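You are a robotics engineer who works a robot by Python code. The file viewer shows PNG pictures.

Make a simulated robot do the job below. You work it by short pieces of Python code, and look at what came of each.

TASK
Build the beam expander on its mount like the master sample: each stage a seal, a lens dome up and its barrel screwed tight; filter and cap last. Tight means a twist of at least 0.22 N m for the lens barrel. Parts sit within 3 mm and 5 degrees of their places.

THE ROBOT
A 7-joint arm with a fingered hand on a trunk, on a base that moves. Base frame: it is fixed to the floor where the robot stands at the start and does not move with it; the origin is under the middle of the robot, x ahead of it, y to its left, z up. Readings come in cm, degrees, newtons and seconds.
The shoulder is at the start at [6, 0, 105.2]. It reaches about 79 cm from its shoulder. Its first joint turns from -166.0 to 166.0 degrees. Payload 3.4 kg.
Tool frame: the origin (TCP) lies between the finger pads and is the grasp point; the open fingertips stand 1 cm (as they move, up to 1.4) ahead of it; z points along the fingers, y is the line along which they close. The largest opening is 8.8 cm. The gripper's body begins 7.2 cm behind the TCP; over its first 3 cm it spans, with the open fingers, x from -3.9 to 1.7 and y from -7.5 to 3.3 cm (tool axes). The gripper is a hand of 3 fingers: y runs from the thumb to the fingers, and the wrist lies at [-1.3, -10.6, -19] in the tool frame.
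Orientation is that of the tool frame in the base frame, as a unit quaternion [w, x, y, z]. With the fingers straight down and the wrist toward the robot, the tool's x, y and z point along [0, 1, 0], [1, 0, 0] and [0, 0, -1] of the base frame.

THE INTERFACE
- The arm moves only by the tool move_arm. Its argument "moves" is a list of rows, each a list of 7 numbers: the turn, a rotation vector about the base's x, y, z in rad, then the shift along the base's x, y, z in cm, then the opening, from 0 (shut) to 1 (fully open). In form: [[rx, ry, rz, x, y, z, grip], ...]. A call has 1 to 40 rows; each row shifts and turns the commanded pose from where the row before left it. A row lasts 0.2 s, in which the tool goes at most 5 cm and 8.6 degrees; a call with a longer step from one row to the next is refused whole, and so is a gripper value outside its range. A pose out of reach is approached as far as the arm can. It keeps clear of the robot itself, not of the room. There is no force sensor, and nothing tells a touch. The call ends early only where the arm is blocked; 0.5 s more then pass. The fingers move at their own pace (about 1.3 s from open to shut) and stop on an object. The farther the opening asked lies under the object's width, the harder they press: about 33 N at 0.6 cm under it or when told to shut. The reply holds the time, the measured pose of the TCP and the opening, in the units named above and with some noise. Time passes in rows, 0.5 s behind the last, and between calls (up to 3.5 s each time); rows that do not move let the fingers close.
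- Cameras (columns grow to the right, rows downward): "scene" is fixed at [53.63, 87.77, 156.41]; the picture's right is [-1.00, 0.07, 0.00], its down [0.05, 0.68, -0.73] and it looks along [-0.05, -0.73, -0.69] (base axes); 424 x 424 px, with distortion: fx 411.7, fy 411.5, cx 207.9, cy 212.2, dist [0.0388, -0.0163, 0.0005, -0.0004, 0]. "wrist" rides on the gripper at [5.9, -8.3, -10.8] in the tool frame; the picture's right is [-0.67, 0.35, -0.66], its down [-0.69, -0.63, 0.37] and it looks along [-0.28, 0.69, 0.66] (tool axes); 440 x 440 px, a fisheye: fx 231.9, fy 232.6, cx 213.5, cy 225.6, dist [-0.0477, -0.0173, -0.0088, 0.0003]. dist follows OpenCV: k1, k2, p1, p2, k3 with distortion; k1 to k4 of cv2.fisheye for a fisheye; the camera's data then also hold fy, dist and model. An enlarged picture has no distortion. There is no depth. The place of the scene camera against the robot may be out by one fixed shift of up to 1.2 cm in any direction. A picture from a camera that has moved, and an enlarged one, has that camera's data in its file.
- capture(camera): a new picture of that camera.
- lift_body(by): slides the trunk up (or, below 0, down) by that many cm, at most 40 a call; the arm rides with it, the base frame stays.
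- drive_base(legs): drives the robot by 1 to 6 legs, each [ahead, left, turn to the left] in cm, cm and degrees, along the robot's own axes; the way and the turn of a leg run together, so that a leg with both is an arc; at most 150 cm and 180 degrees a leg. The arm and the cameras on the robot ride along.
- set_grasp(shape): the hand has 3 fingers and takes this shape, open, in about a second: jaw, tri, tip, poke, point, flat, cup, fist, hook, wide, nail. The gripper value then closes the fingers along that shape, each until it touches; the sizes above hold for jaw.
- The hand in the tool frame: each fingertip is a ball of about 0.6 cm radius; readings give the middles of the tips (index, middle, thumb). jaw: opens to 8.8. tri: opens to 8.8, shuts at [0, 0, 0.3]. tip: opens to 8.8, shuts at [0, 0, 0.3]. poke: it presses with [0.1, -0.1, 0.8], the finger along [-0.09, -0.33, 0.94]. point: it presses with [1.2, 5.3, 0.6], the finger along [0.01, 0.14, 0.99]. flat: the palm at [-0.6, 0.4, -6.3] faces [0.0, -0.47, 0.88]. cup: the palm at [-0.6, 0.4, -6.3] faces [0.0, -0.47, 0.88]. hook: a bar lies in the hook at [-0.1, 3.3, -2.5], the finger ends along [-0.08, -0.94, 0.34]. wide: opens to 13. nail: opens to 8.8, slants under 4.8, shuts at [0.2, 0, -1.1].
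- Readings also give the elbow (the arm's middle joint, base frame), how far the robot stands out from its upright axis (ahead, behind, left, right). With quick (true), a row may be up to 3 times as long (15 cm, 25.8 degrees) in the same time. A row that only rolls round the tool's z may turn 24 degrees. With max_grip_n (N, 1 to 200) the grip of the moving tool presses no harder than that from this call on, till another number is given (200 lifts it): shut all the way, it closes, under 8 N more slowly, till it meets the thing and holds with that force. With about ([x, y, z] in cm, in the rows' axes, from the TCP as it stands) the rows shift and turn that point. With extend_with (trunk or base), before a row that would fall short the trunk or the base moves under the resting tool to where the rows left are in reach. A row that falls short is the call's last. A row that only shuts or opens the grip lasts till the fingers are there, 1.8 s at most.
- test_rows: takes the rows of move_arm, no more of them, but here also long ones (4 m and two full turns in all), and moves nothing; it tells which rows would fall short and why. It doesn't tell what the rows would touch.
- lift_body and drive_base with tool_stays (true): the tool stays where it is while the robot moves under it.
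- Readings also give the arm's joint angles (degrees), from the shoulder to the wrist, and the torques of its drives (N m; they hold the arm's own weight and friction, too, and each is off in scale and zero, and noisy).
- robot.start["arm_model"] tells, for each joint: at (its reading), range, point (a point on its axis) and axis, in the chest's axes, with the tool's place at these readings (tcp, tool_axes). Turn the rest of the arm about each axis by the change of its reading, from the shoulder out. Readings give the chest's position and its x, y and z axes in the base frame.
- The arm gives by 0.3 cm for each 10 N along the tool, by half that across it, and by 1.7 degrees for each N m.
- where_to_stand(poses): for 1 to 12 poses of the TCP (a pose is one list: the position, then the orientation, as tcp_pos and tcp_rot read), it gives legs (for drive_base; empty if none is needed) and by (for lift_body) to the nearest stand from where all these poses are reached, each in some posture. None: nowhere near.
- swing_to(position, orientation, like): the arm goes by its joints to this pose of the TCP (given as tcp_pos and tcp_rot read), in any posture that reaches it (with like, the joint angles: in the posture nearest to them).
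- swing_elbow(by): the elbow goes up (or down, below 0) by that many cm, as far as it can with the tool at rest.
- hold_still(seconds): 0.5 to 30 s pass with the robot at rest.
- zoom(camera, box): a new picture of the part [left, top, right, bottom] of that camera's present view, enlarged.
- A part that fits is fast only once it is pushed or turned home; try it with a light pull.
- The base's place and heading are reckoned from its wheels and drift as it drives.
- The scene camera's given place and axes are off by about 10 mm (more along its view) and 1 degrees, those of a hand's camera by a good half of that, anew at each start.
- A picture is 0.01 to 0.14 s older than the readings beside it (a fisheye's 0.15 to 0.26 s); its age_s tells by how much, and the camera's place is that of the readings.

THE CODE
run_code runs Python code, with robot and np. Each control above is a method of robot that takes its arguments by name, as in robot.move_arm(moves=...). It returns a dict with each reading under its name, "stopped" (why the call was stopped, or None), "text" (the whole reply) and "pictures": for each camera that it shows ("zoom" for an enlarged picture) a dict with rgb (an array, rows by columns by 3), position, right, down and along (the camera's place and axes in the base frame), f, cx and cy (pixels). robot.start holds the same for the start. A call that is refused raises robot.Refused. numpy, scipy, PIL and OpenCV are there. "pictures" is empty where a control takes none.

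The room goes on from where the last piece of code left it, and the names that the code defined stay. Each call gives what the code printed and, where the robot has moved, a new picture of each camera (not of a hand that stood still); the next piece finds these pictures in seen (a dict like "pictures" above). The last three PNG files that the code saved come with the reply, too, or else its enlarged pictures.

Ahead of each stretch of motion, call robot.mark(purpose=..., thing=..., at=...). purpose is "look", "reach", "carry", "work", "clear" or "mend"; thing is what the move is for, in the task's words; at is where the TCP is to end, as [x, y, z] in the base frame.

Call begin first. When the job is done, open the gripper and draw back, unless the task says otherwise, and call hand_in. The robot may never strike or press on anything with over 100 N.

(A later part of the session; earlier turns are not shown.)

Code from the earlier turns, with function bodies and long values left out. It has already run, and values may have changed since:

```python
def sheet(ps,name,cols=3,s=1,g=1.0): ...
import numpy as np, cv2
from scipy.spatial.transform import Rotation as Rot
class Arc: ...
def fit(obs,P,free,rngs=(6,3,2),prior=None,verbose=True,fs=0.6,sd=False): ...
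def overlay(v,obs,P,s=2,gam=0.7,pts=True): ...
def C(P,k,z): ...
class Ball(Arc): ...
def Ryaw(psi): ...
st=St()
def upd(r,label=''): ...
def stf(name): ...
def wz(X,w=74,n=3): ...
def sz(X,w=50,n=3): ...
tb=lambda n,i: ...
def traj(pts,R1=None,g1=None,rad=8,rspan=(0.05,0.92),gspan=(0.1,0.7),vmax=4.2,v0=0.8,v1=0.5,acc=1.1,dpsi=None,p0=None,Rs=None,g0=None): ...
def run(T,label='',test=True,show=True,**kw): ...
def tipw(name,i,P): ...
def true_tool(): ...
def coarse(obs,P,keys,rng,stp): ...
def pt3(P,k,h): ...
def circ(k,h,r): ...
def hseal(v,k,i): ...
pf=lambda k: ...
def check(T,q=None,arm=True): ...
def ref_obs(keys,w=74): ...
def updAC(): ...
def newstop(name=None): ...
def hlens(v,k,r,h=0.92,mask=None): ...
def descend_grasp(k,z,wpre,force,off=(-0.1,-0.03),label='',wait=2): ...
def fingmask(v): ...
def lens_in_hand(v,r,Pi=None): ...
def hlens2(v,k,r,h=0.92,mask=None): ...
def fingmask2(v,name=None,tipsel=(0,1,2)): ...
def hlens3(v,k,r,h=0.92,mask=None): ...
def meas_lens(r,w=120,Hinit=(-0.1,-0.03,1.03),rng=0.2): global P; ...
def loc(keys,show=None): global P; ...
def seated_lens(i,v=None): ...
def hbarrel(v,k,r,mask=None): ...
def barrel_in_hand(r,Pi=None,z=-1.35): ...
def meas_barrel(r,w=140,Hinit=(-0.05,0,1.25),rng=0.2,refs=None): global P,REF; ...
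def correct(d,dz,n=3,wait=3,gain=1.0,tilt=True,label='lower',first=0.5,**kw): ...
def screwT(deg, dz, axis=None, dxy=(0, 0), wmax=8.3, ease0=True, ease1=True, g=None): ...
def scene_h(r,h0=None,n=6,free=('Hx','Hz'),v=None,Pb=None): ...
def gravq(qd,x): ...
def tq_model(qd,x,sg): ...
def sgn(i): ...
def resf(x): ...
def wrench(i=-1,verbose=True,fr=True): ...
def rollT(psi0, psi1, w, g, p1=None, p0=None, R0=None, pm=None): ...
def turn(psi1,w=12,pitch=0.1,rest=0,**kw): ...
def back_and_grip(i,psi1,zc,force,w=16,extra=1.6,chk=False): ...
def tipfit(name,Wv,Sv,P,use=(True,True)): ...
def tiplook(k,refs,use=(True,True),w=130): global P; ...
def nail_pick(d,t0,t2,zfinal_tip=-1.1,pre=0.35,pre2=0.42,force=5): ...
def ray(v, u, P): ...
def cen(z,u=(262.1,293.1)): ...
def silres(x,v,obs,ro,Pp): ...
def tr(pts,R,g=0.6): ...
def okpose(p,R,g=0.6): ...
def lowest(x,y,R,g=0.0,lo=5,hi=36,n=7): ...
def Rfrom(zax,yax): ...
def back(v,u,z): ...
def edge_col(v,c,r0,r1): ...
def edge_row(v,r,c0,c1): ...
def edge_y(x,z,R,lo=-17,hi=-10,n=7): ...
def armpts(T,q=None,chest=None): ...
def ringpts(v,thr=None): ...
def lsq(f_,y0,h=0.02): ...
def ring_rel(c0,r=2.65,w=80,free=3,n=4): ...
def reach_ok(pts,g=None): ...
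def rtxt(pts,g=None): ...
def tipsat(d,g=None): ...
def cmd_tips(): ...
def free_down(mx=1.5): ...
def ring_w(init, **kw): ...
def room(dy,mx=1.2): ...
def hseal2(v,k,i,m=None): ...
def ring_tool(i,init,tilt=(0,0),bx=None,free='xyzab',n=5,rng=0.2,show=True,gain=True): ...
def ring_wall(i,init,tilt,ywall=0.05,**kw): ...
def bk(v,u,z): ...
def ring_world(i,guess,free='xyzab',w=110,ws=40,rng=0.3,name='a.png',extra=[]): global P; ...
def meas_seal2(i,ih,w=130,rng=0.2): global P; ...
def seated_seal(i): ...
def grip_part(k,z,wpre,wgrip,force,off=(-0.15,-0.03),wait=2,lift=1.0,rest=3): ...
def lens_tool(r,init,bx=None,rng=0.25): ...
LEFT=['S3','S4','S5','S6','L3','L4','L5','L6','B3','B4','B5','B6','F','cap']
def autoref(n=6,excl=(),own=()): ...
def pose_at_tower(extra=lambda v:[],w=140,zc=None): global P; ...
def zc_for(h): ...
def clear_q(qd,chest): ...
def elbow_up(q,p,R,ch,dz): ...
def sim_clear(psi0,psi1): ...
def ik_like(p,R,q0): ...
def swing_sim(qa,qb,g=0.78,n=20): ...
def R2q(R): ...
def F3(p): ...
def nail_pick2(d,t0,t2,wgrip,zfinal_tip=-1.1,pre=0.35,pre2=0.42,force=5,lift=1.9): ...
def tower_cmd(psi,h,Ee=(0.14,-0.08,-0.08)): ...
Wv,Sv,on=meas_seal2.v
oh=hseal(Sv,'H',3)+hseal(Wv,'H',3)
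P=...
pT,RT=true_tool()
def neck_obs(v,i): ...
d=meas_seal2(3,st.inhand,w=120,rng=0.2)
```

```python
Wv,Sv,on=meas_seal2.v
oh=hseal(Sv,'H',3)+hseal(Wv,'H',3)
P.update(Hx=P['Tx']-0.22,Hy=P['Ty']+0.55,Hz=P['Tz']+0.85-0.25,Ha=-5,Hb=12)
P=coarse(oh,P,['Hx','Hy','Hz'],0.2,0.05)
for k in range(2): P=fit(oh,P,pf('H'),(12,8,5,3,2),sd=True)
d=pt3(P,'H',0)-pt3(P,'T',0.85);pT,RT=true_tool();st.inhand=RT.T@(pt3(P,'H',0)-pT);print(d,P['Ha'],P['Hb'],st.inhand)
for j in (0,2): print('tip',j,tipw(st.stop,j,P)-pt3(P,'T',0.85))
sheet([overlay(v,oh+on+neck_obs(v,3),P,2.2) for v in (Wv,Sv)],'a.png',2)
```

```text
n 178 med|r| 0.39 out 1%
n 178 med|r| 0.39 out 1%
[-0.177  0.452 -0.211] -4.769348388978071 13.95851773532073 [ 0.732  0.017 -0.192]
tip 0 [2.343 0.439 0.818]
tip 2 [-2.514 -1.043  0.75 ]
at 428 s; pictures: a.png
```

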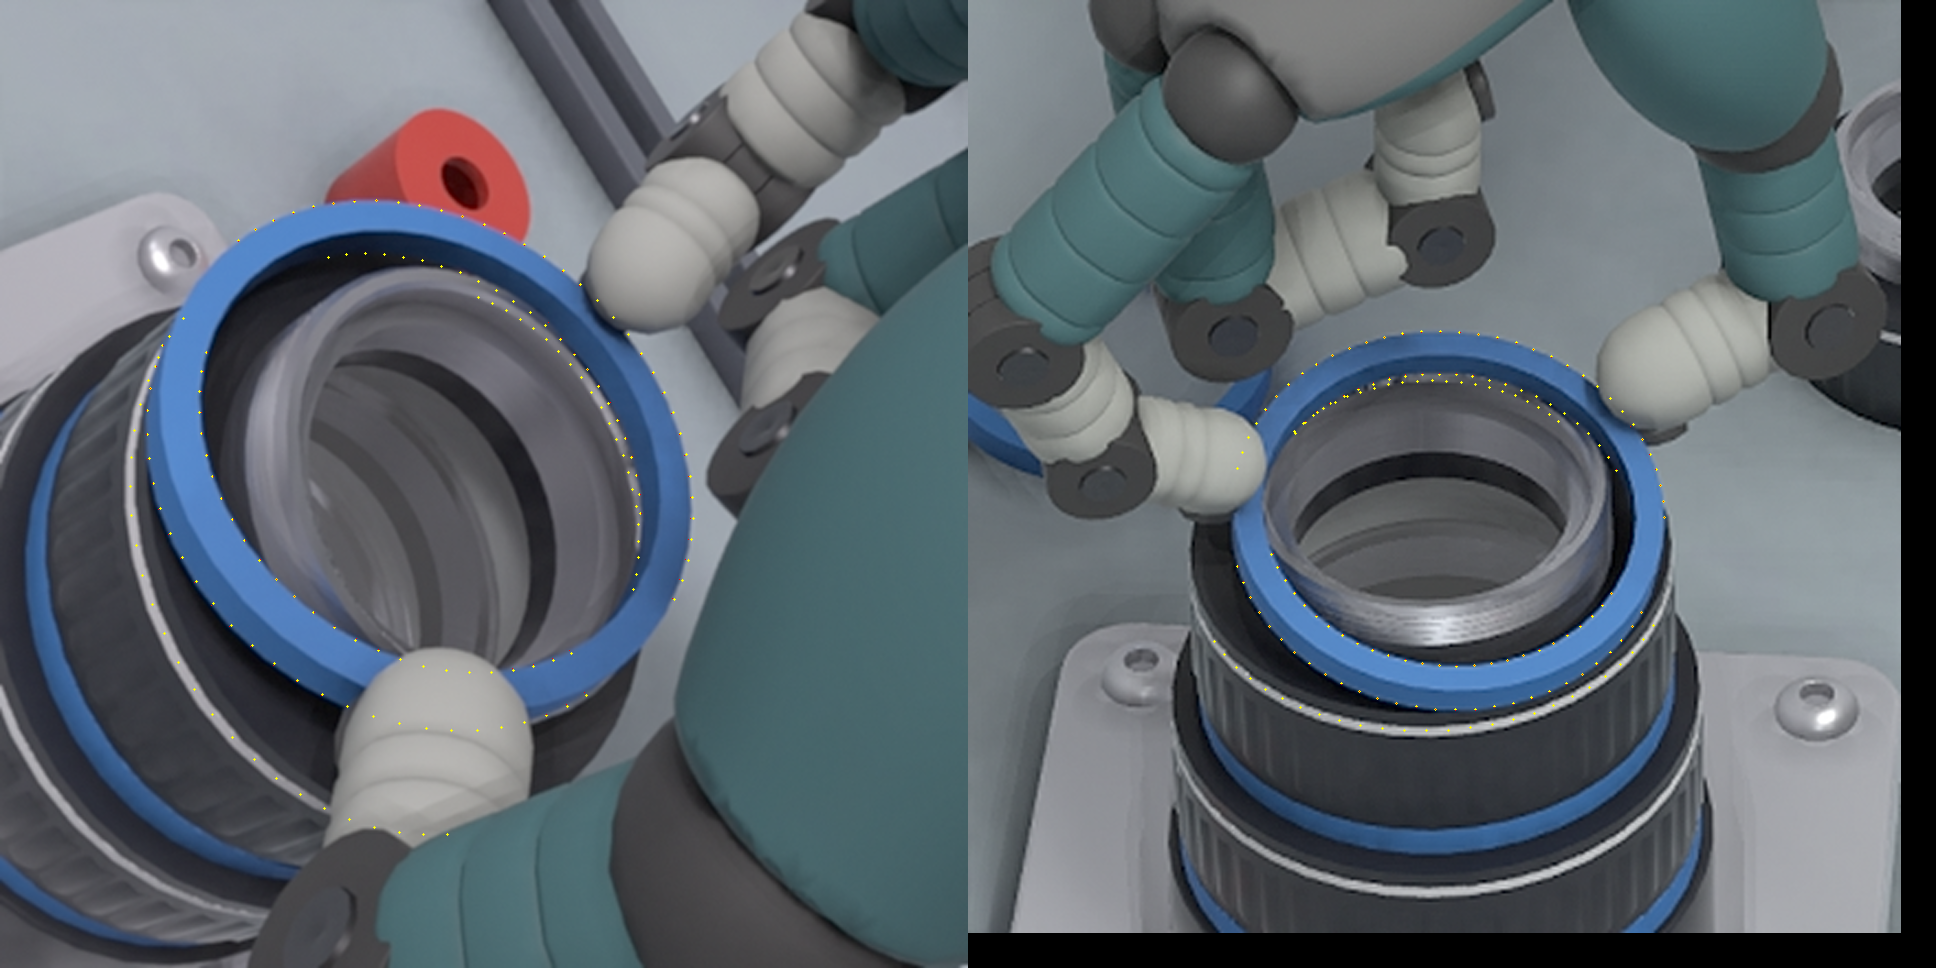

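```python
robot.mark(purpose='mend',thing='seal 3',at=F3(C(P,'T',93.05)))
Rl=Ryaw(15);p=st.cp.copy()
T=[(p+[0,0,0.5],st.cR,0.62),(p+[0,0,0.7],Rot.from_rotvec(Rot.from_matrix(Rl@st.cR.T).as_rotvec()*0.5).as_matrix()@st.cR,1.0),(p+[0,0,0.82],Rl,1.0)]
run(T+[T[-1]]*3,'let go',test=False,max_grip_n=20);st.held=0
Wv,Sv,ot=pose_at_tower(w=120,zc=P['Tz']+1.0)
oh=hseal(Sv,'H',3)+hseal(Wv,'H',3)
P=coarse(oh,P,['Hx','Hy','Hz'],0.2,0.05)
P=fit(oh,P,pf('H'),(12,8,5,3,2),sd=True)
d=pt3(P,'H',0)-pt3(P,'T',0.85);print(d,P['Ha'],P['Hb'])
for j in (0,2): print('tip',j,tipw(st.stop,j,P)-pt3(P,'T',0.85))
sheet([overlay(v,oh+neck_obs(v,3),P,2.2) for v in (Wv,Sv)],'a.png',2)
```

```text
let go t 429.2 tcp [52.49 17.   93.04] err [-0.03 -0.05 -0.  ] rot err [-0.05 -0.25  0.11] w 7.99 tips [[0.01, 4.61, 0.35], [-0.65, -0.34, -4.02], [0.04, -4.98, 0.09]] q [-9.9, -8.5, -3.6, 130.8, 13.5, 21.5, -19.8] tq [0.33, -3.28, -0.86, -5.54, 0.05, -0.41, -0.03]
n 420 med|r| 0.13 out 2%
tool [52.584 17.096 93.094] true-cmd [0.068 0.047 0.05 ] tilt [ 0.103 -0.073  0.07 ]
n 187 med|r| 0.36 out 1%
[-0.17   0.427 -0.234] -5.770195357505508 15.98175713853232
tip 0 [ 4.441  0.896 -0.505]
tip 2 [-4.757 -1.575 -0.238]
at 439 s; pictures: scene, wrist, a.png
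```

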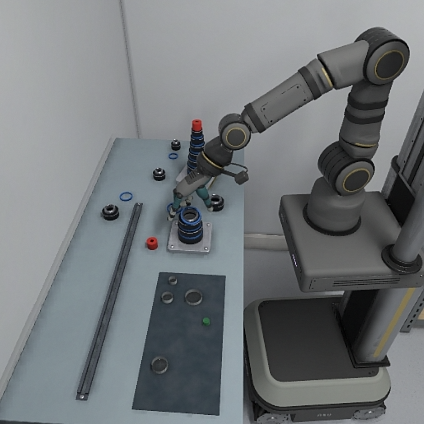

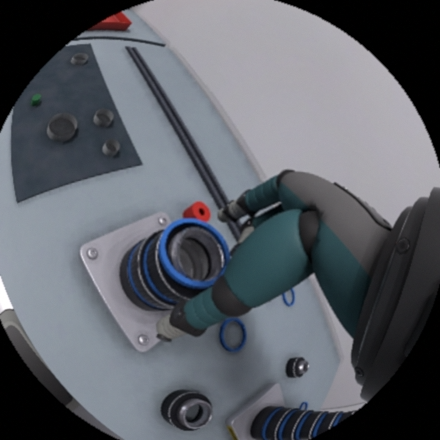

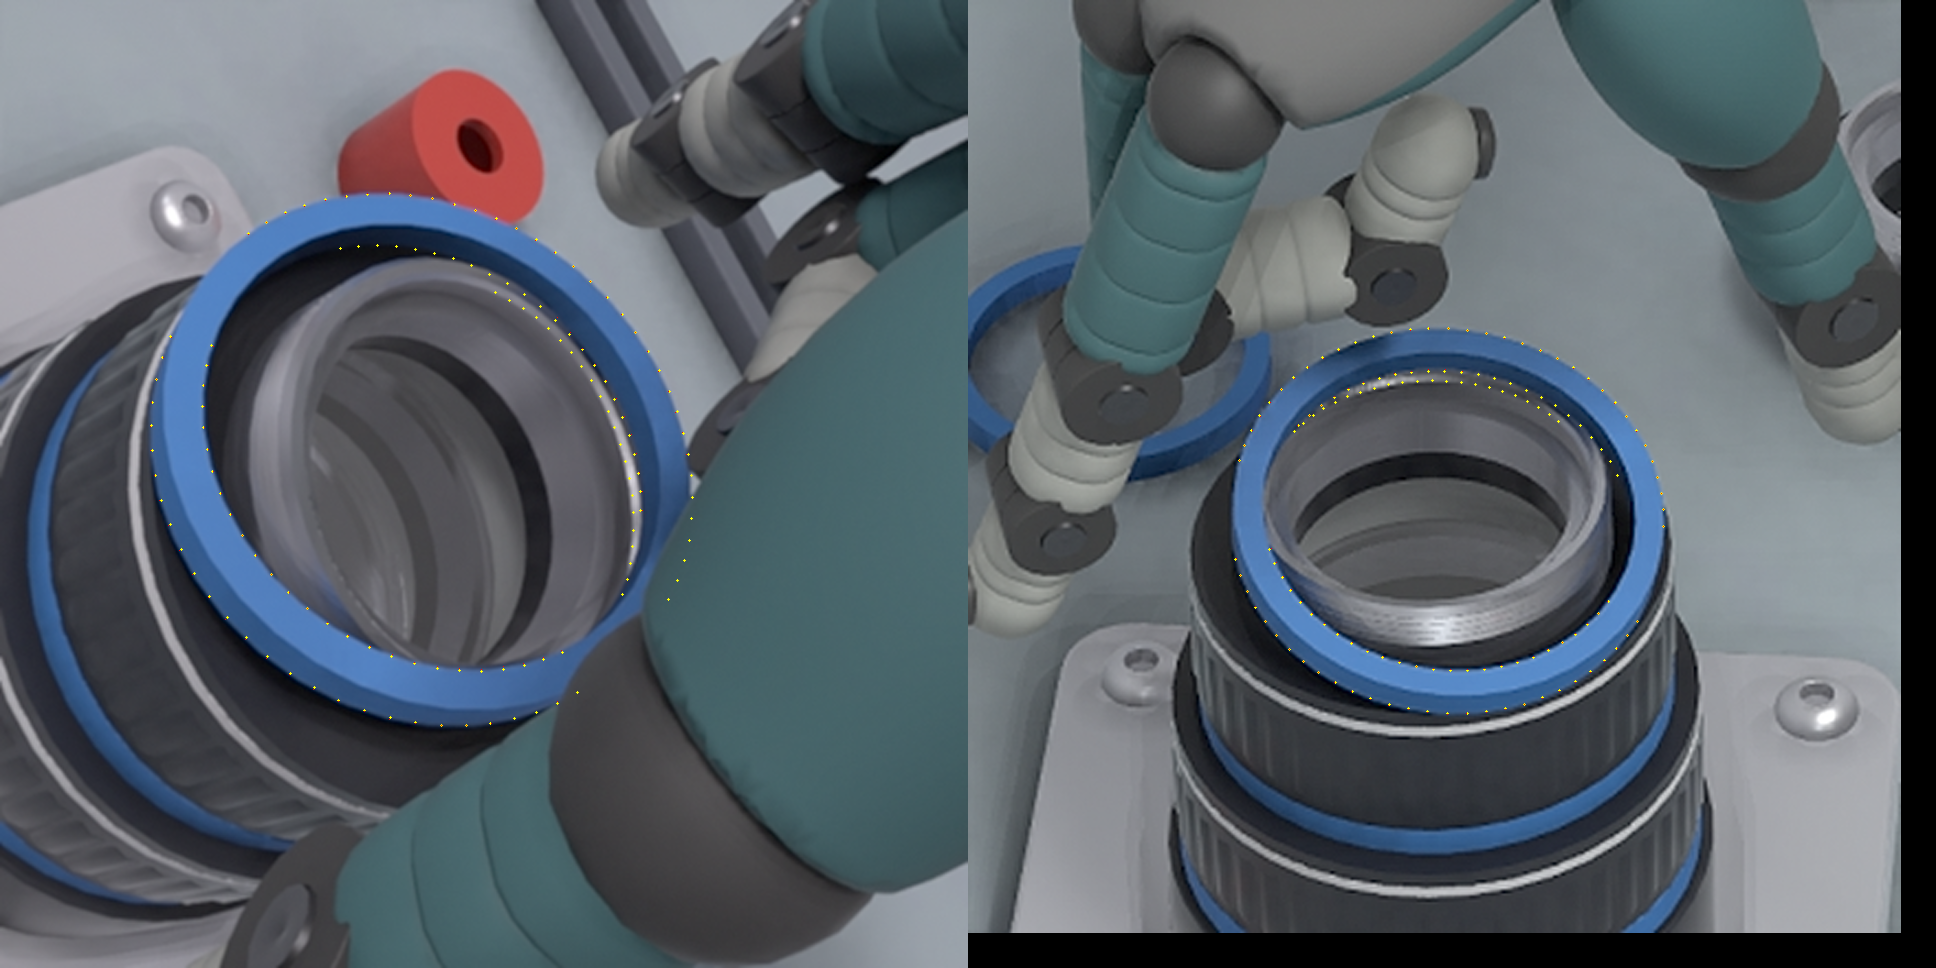

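```python
u=np.array([-0.36,0.933,0]);t2=tipw(st.stop,2,P)-pt3(P,'T',0.85);off=st.cp-t2
pts=[off+np.array([-4.3,2.4,-0.28]),off+u*4.25+[0,0,-0.32],off+u*3.75+[0,0,-0.33]]
T=traj(pts,rad=[4,0.6],vmax=1.6,v0=0.5,v1=0.2,acc=0.4);print(len(T),[ (x[0]-off).round(1).tolist() for x in T])
run(T+[T[-1]]*2,'thumb round',test=False)
nm=newstop();Vr,orf=ref_obs(['L3','L6','cap','B3']);P=coarse(orf,P,stf(nm)[:3],0.2,0.1);P=fit(orf,P,stf(nm),(8,5,3,2))
t2=tipw(nm,2,P)-pt3(P,'T',0.85);print('thumb',t2,'radial',t2@u,'side',np.cross(u,t2)[2])
Wv=wz(tipw(nm,2,P),110,1);Sv=sz(pt3(P,'T',0.4),56,2)
ob=[Ball(Wv,tb(nm,2),0,360,-1,'w',thr=.5),Ball(Sv,tb(nm,2),0,360,-1,'w',thr=.5)]+hseal(Sv,'H',3)+hseal(Wv,'H',3)
sheet([overlay(v,ob,P,2.2) for v in (Wv,Sv)],'a.png',2)
```

```text
7 [[-4.7, -0.9, -0.2], [-4.5, 0.2, -0.3], [-4.1, 1.6, -0.3], [-3.3, 2.9, -0.3], [-2.3, 3.5, -0.3], [-1.6, 3.8, -0.3], [-1.4, 3.5, -0.3]]
thumb round t 443.2 tcp [55.82 22.21 92.97] err [-0.1   0.09  0.02] rot err [-0.05 -0.25  0.11] w 8.11 tips [[-0.08, 4.79, 0.27], [-0.65, -0.34, -4.02], [0.04, -4.98, 0.09]] q [-9.0, 0.8, 5.8, 121.3, 0.5, 20.7, -0.7] tq [0.56, -4.02, -0.93, -5.48, 0.0, -0.53, -0.06]
n 271 med|r| 0.10 out 3%
thumb [-1.379  3.585 -0.441] radial 3.8413947899033865 side -0.0037602158299177013
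at 451 s; pictures: scene, wrist, a.png
```

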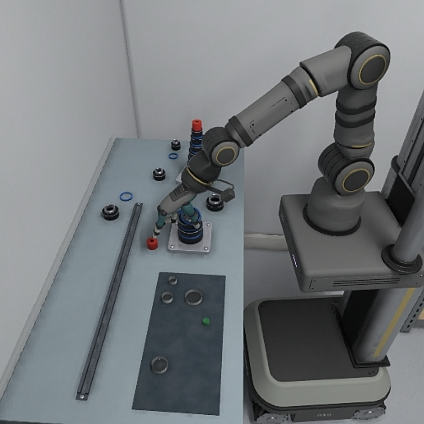

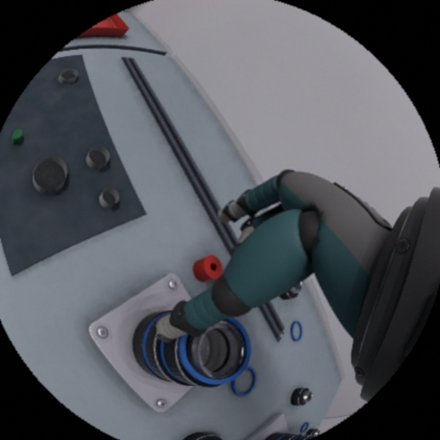

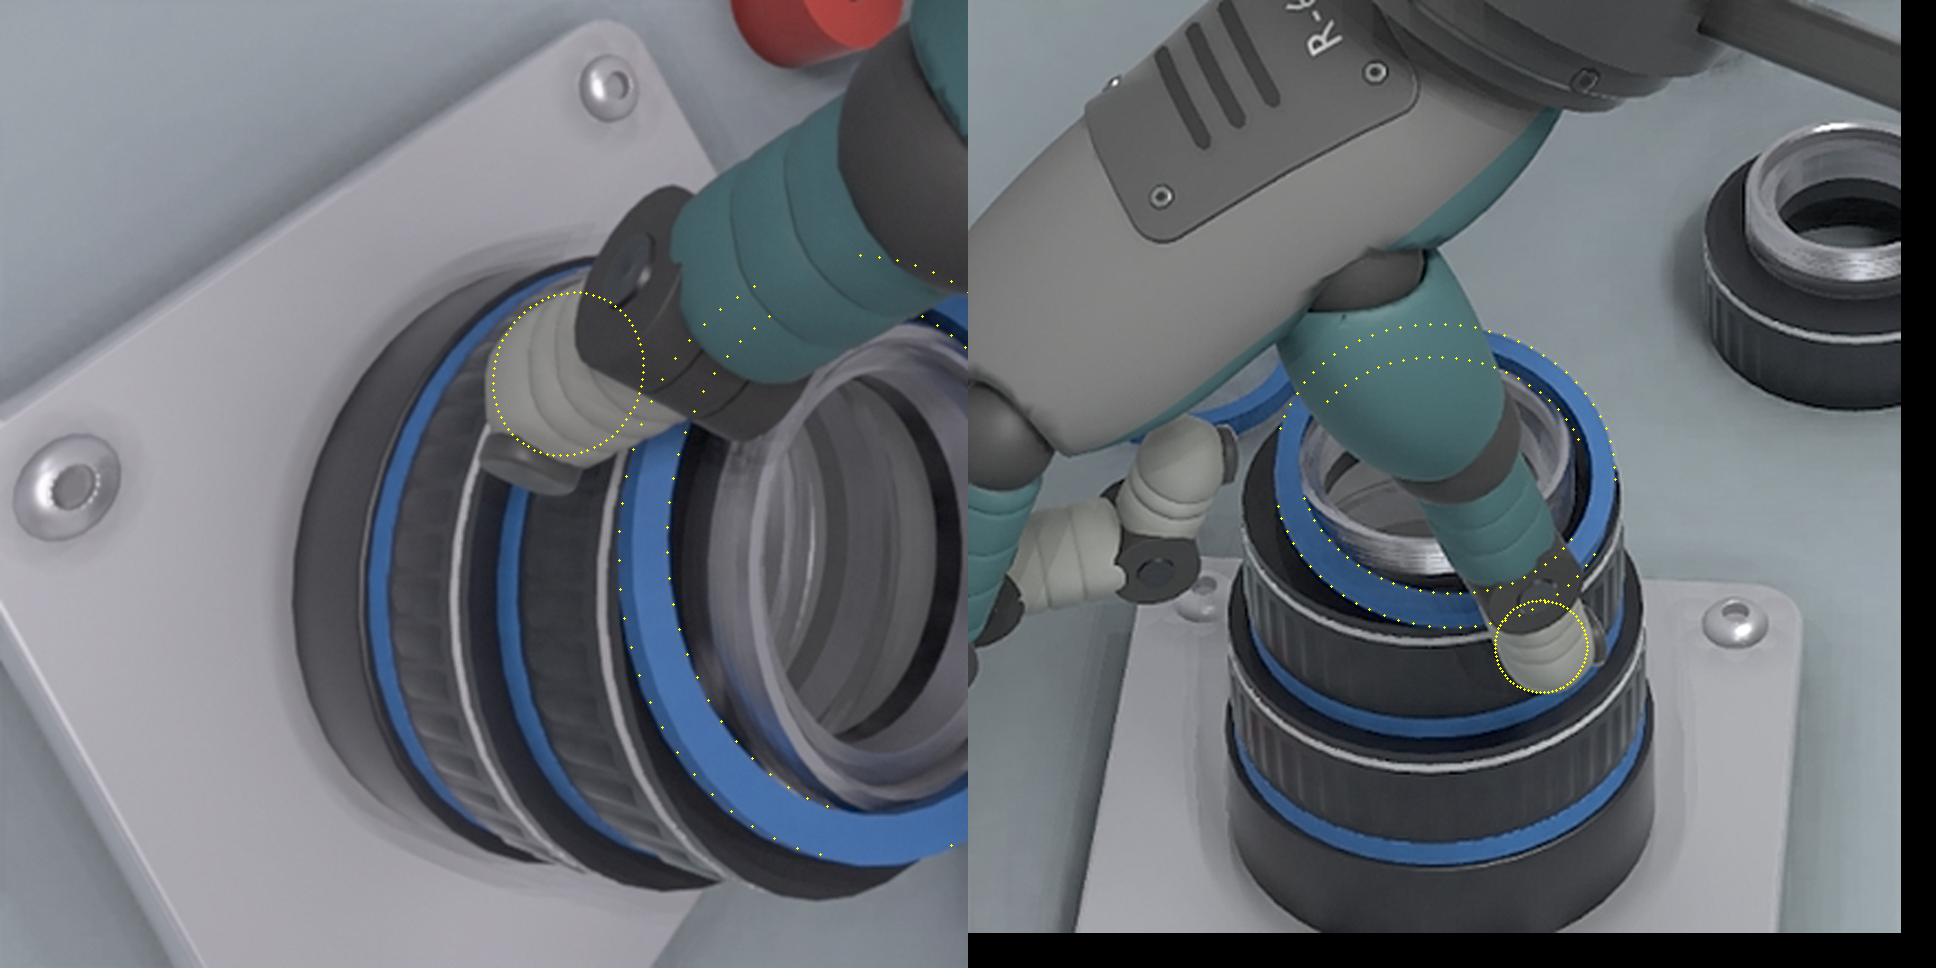

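```python
p=st.cp.copy()
T=[(p-u*a+[0,0,z],st.cR,st.g) for a,z in ((0.2,0.08),(0.42,0.11),(0.62,0.11),(0.8,0.11),(0.93,0.11),(0.98,0.11),(0.98,0.11))]
run(T,'nudge',test=False);wrench()
Sv=sz(pt3(P,'T',0.4),56,1);Wv=wz(pt3(P,'T',0.4),120,1)
sheet([overlay(v,[],P,2.2) for v in (Wv,Sv)],'a.png',2)
```

```text
nudge t 454.4 tcp [56.22 21.23 93.03] err [-0.06  0.02 -0.03] rot err [-0.05 -0.25  0.11] w 8.11 tips [[-0.08, 4.79, 0.27], [-0.65, -0.34, -4.02], [0.04, -4.98, 0.09]] q [-7.9, 0.9, 5.1, 121.0, 3.5, 21.0, -4.9] tq [0.61, -4.3, -0.9, -5.34, -0.15, -0.39, 0.03]
147 nudge excess [ 0.13  0.23  0.01  0.06 -0.15  0.08  0.03] F [-0.1 -0.2 -0.3] M [-0.076  0.003 -0.056] sd [0.56 0.35 0.56 0.07 0.08 0.07]
at 455 s; pictures: scene, wrist, a.png
```

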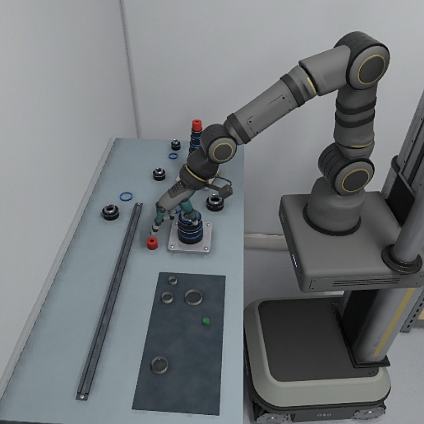

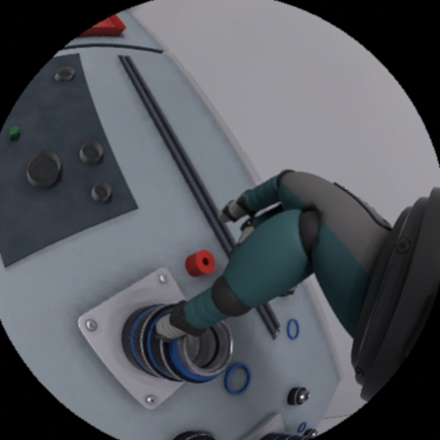

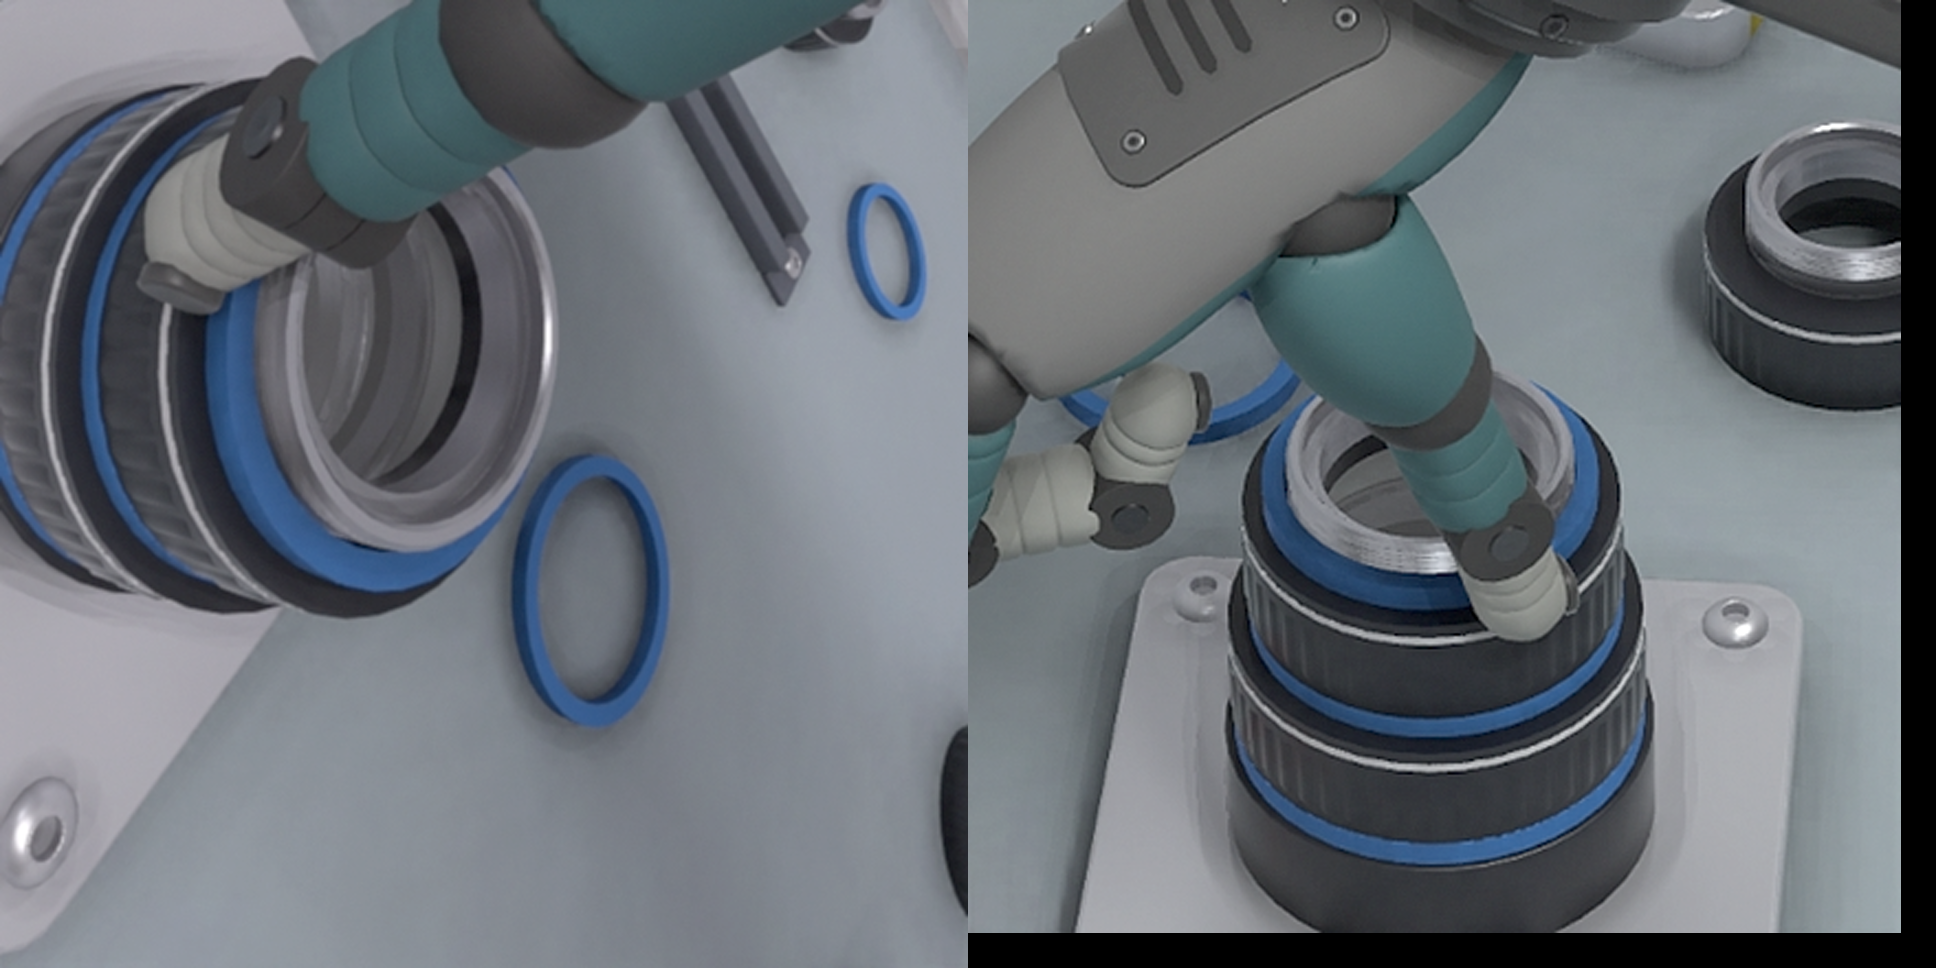

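```python
robot.mark(purpose='reach',thing='lens 3',at=F3(C(P,'L3',86.4)))
tg=C(P,'L3',89.3)-np.array([0.15,0,0])
T=traj([st.cp+u*2.0+[0,0,0.6],tg+[0.5,-2,4.0],tg],rad=[3,6],vmax=3.6,v0=0.6,v1=0.4,acc=0.9)
print(len(T),check(T))
run(T,'hover L3')
r=robot.set_grasp(shape='jaw');upd(r,'jaw');st.g=1.0
def seated_seal2(i):
    v=sz(pt3(P,'T',0.4),44,4);Q=dict(P);Q.update(Hx=P['Tx'],Hy=P['Ty'],Hz=P['Tz']-0.05,Ha=0,Hb=0)
    o=hseal(v,'H',i)[:3];Q=coarse(o,Q,['Hx','Hy'],0.2,0.04);Q=fit(o,Q,['Hx','Hy','Ha','Hb'],(4,3,2),verbose=False)
    print('seated seal: off axis',(pt3(Q,'H',0)-pt3(Q,'T',0))[:2].round(3),'tilt',round(Q['Ha'],2),round(Q['Hb'],2));return overlay(v,o,Q,1.5)
im=seated_seal2(3)
Vr,orf=loc(['L3','L5','L6','F','L4'])
sheet([im]+[overlay(v,orf,P,1.4) for v in Vr.values()],'a.png',3)
```

```text
8 ({'master': 20.6, 'tower': 0.4, 'wall': 18.9, 'reach': 35.9, 'j6': 21.7, 'elz': 124.5}, {'master': (0, 11), 'wall': (0, 6), 'tower': (0, 2)}, array([-26.,  11.,  13., 117., -44.,  24.,  59.]))
hover L3 t 457.3 tcp [52.09 35.31 89.3 ] err [-0.31 -0.04  0.  ] rot err [-0.07 -0.09  0.11] w 8.4 tips [[-0.08, 4.79, 0.27], [-0.65, -0.34, -4.02], [0.04, -4.98, 0.09]] q [-26.3, 10.1, 12.6, 117.8, -43.7, 23.1, 59.2] tq [-0.02, -4.86, -0.75, -5.45, -0.3, -0.22, 0.03]
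seated seal: off axis [ 0.021 -0.079] tilt 0.02 -0.02
n 307 med|r| 0.17 out 1%
tool [52.325 35.47  89.229] true-cmd [-0.071  0.118 -0.071]
at 458 s; pictures: scene, wrist, a.png
```

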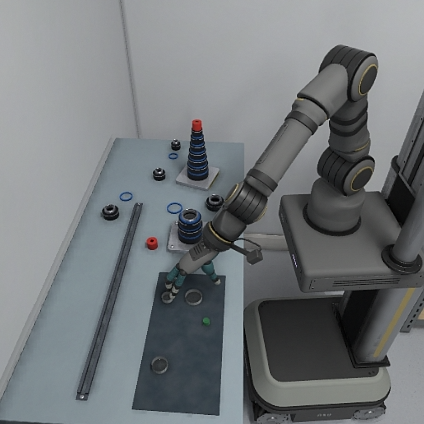

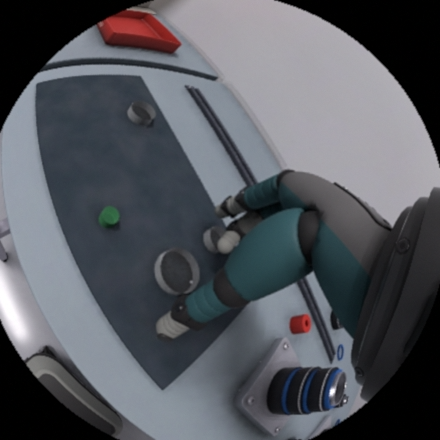

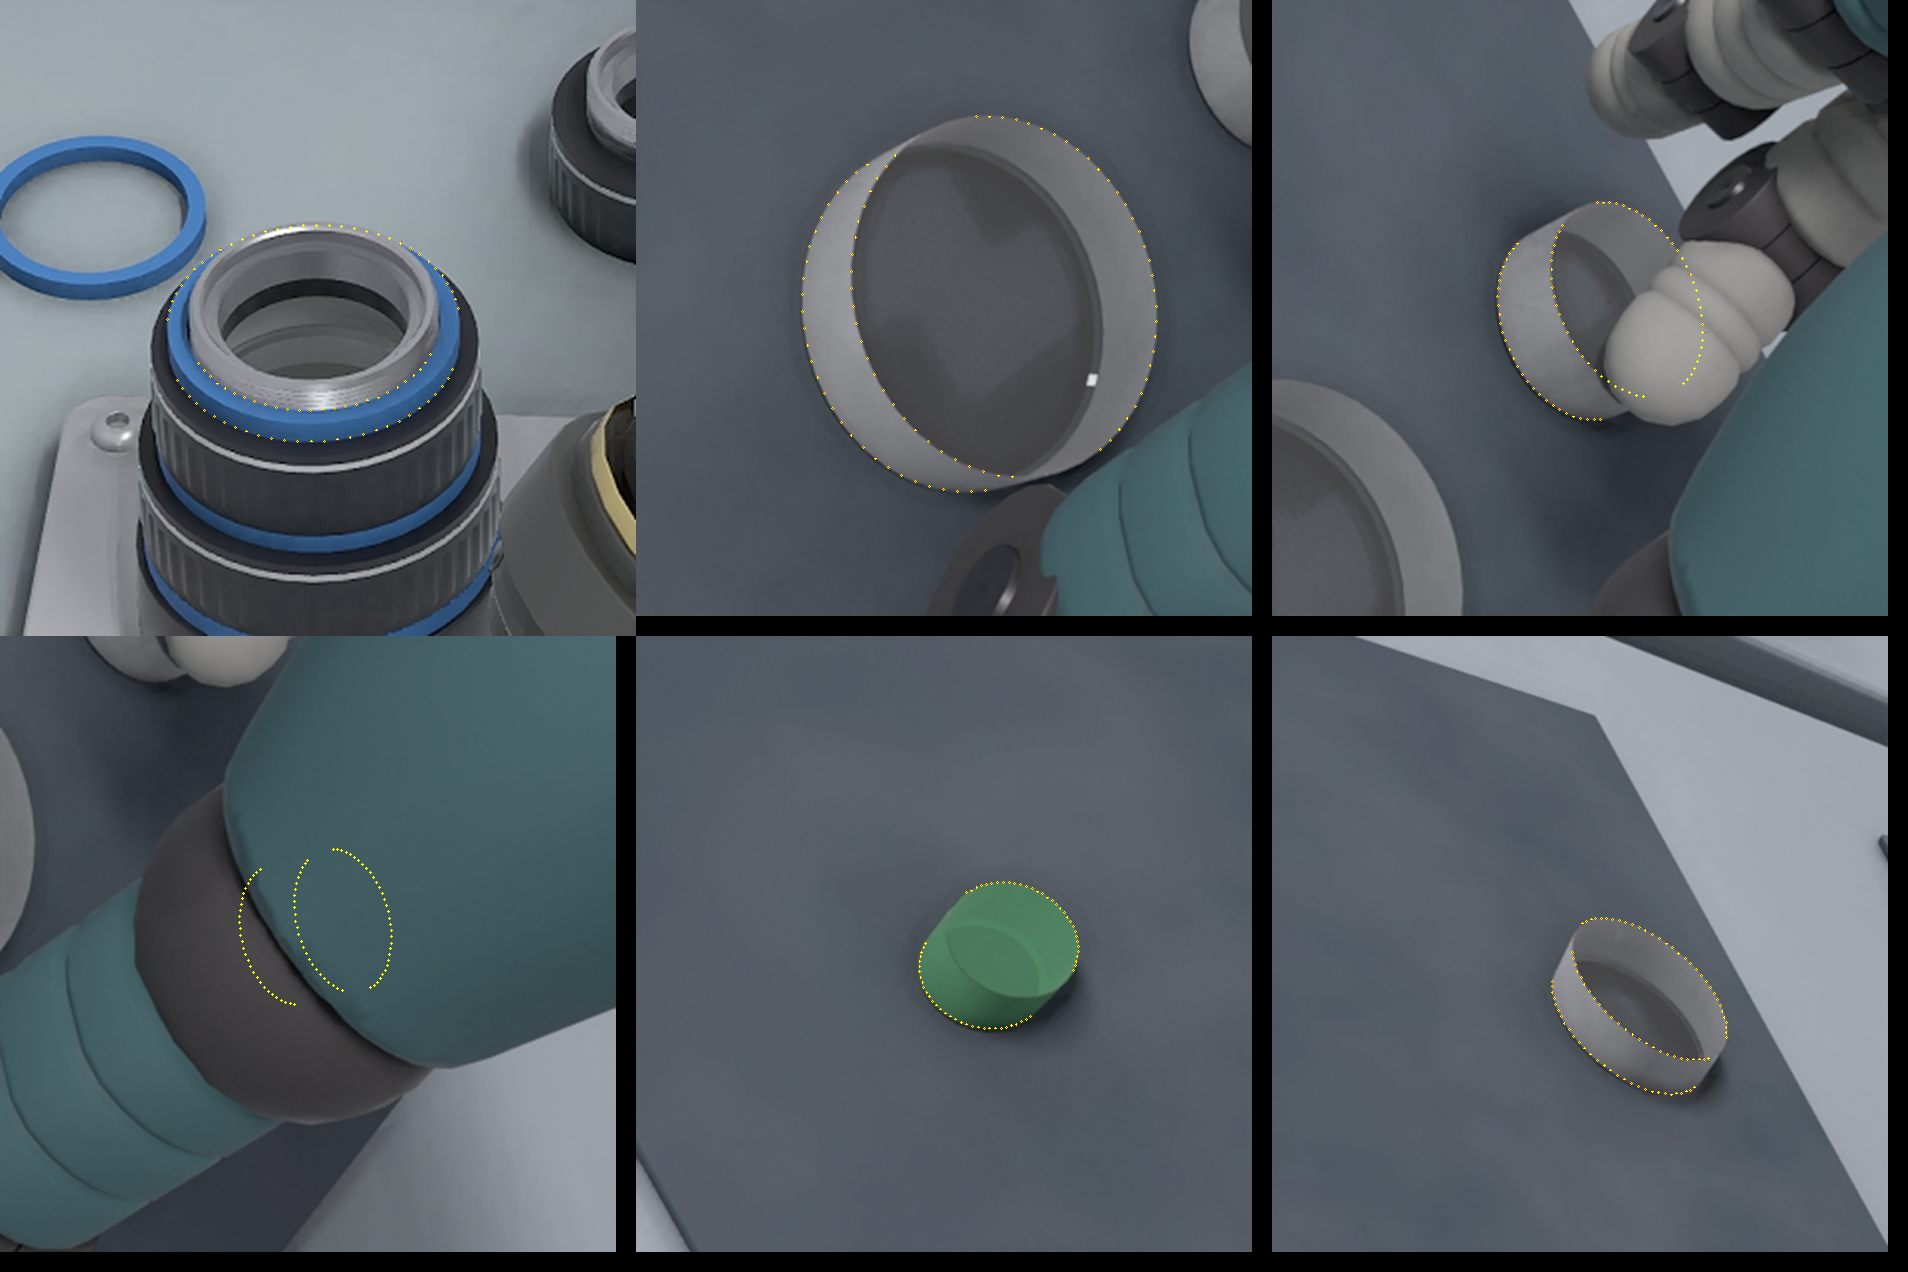

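```python
print(st.tips.tolist())
grip_part('L3',86.42,4.7,2.8,5)
st.held=1.75
c=lens_tool(1.75,(-0.12,-0.03,1.0));sheet([lens_tool.img],'a.png',1)
```

```text
[[0.43, 4.89, 0.23], [-0.87, 4.52, 0.45], [0.04, -4.98, 0.09]]
  at [52.5  35.41 86.43] w 4.68
grip L3 t 462.6 tcp [52.57 35.36 87.45] err [-0.04 -0.03 -0.04] rot err [-0.07 -0.09  0.11] w 2.96 tips [[0.54, 1.89, 0.29], [-0.9, 2.01, 0.37], [0.05, -2.3, 0.21]] q [-28.1, 13.0, 10.3, 118.1, -49.2, 20.7, 64.7] tq [0.38, -5.34, -0.67, -5.01, -0.24, -0.26, 0.02]
lens bottom in tool [-0.155 -0.138  1.101] tilt -0.21 -0.28
at 463 s; pictures: scene, wrist, a.png
```

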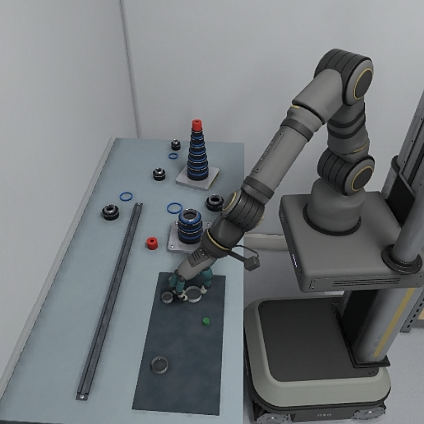

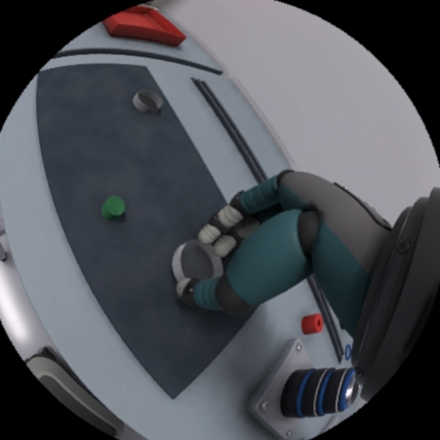

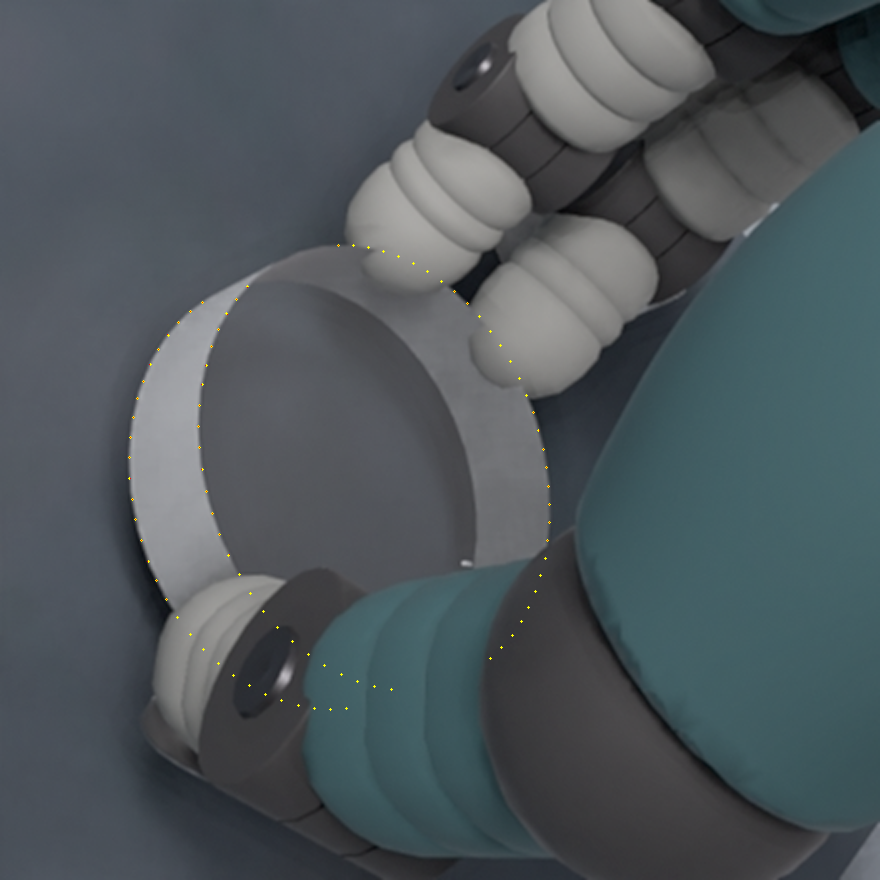

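```python
LEFT.remove('L3');REF=['L5','L6','cap','B3','F'];st.inhand=c
tg=tower_cmd(15,0.5,Ee=(0.08,0.05,0.0))
robot.mark(purpose='carry',thing='lens 3',at=F3(tg-[0,0,0.7]))
T=traj([st.cp+[0,-1,7],tg+[0,4,3.2],tg+[0,0,2.5],tg],rad=[9,6,3.2],vmax=3.6,v0=0.5,v1=0.25,acc=0.7)
print(len(T),check(T),[x[0].round(1).tolist() for x in T])
run(T+[T[-1]]*3,'over tower')
d=meas_lens(1.75,w=110,Hinit=st.inhand)
```

```text
12 ({'master': 16.7, 'tower': 2.9, 'wall': 24.1, 'reach': 36.0, 'j6': 22.1, 'elz': 124.3}, {'master': (11, 11), 'wall': (11, 6), 'tower': (7, 14)}, array([-13., -10.,  -5., 129.,   8.,  25., -14.])) [[52.6, 35.3, 88.2], [52.6, 35.1, 89.6], [52.6, 34.4, 91.4], [52.6, 33.0, 93.5], [52.6, 30.5, 95.3], [52.6, 27.4, 96.4], [52.6, 24.2, 97.2], [52.6, 21.3, 97.7], [52.6, 19.0, 97.6], [52.6, 17.8, 96.5], [52.6, 17.6, 95.4], [52.6, 17.6, 94.9]]
over tower t 465.7 tcp [52.52 17.72 94.92] err [-0.06  0.15  0.06] rot err [-0.05 -0.25  0.11] w 2.96 tips [[0.54, 1.89, 0.29], [-0.9, 2.01, 0.37], [0.05, -2.3, 0.21]] q [-15.2, -10.3, -7.2, 128.8, 7.7, 24.7, -13.3] tq [0.57, -3.08, -0.72, -5.85, -0.05, -0.44, 0.06]
n 418 med|r| 0.10 out 1%
tool [52.543 17.747 94.932] true-cmd [-0.04   0.174  0.07 ] tilt [ 0.143 -0.109  0.101]
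n 141 med|r| 0.12 out 1%
rim bottom from neck top [-0.098  0.105  0.56 ] tilt 0.43 -0.13 in tool [-0.181 -0.125  1.11 ] sd [0.005, 0.006, 0.007, 0.15, 0.132]
at 466 s; pictures: scene, wrist, a.png
```

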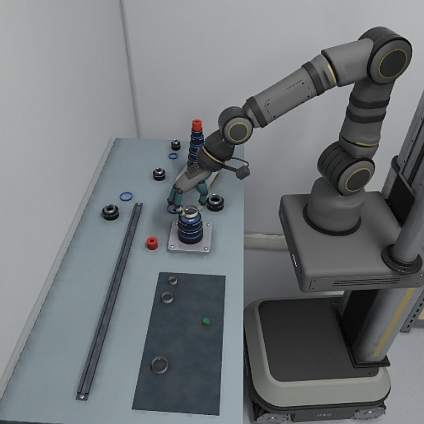

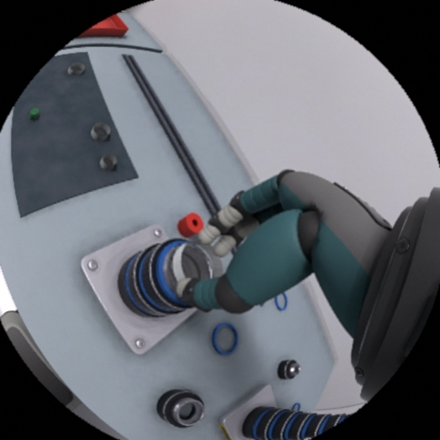

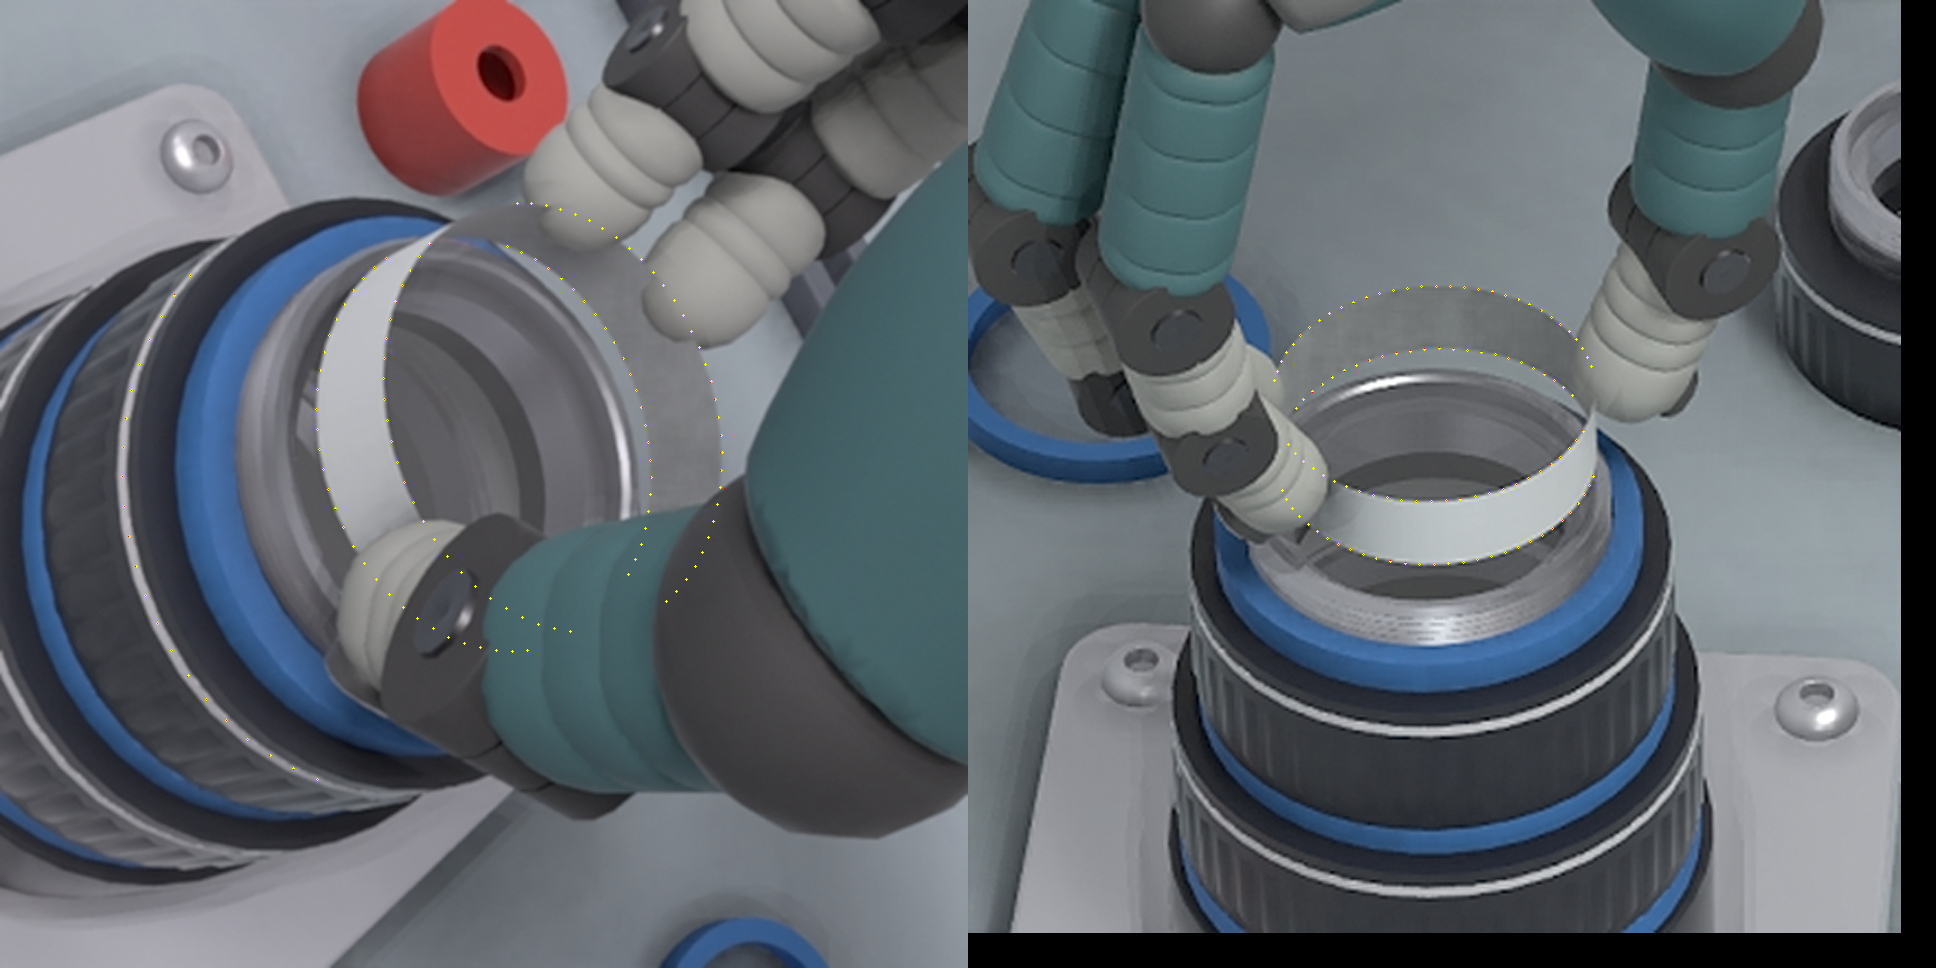

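```python
correct(d,0.08-d[2],n=2,wait=3)
d=meas_lens(1.75,w=110,Hinit=st.inhand,rng=0.1)
```

```text
lower t 466.8 tcp [52.62 17.45 94.43] err [-0.05 -0.02  0.05] rot err [ 0.15 -0.3   0.21] w 2.96 tips [[0.54, 1.89, 0.29], [-0.9, 2.01, 0.37], [0.05, -2.3, 0.21]] q [-15.4, -9.9, -7.7, 129.6, 8.4, 23.1, -14.3] tq [0.45, -3.16, -0.66, -5.58, 0.02, -0.41, 0.03]
n 420 med|r| 0.12 out 1%
tool [52.654 17.572 94.421] true-cmd [-0.019  0.102  0.04 ] tilt [ 0.213 -0.188  0.048]
n 134 med|r| 0.13 out 1%
rim bottom from neck top [ 0.025 -0.073  0.037] tilt -0.06 -0.32 in tool [-0.184 -0.123  1.123] sd [0.005, 0.007, 0.007, 0.165, 0.143]
at 467 s; pictures: scene, wrist, a.png
```

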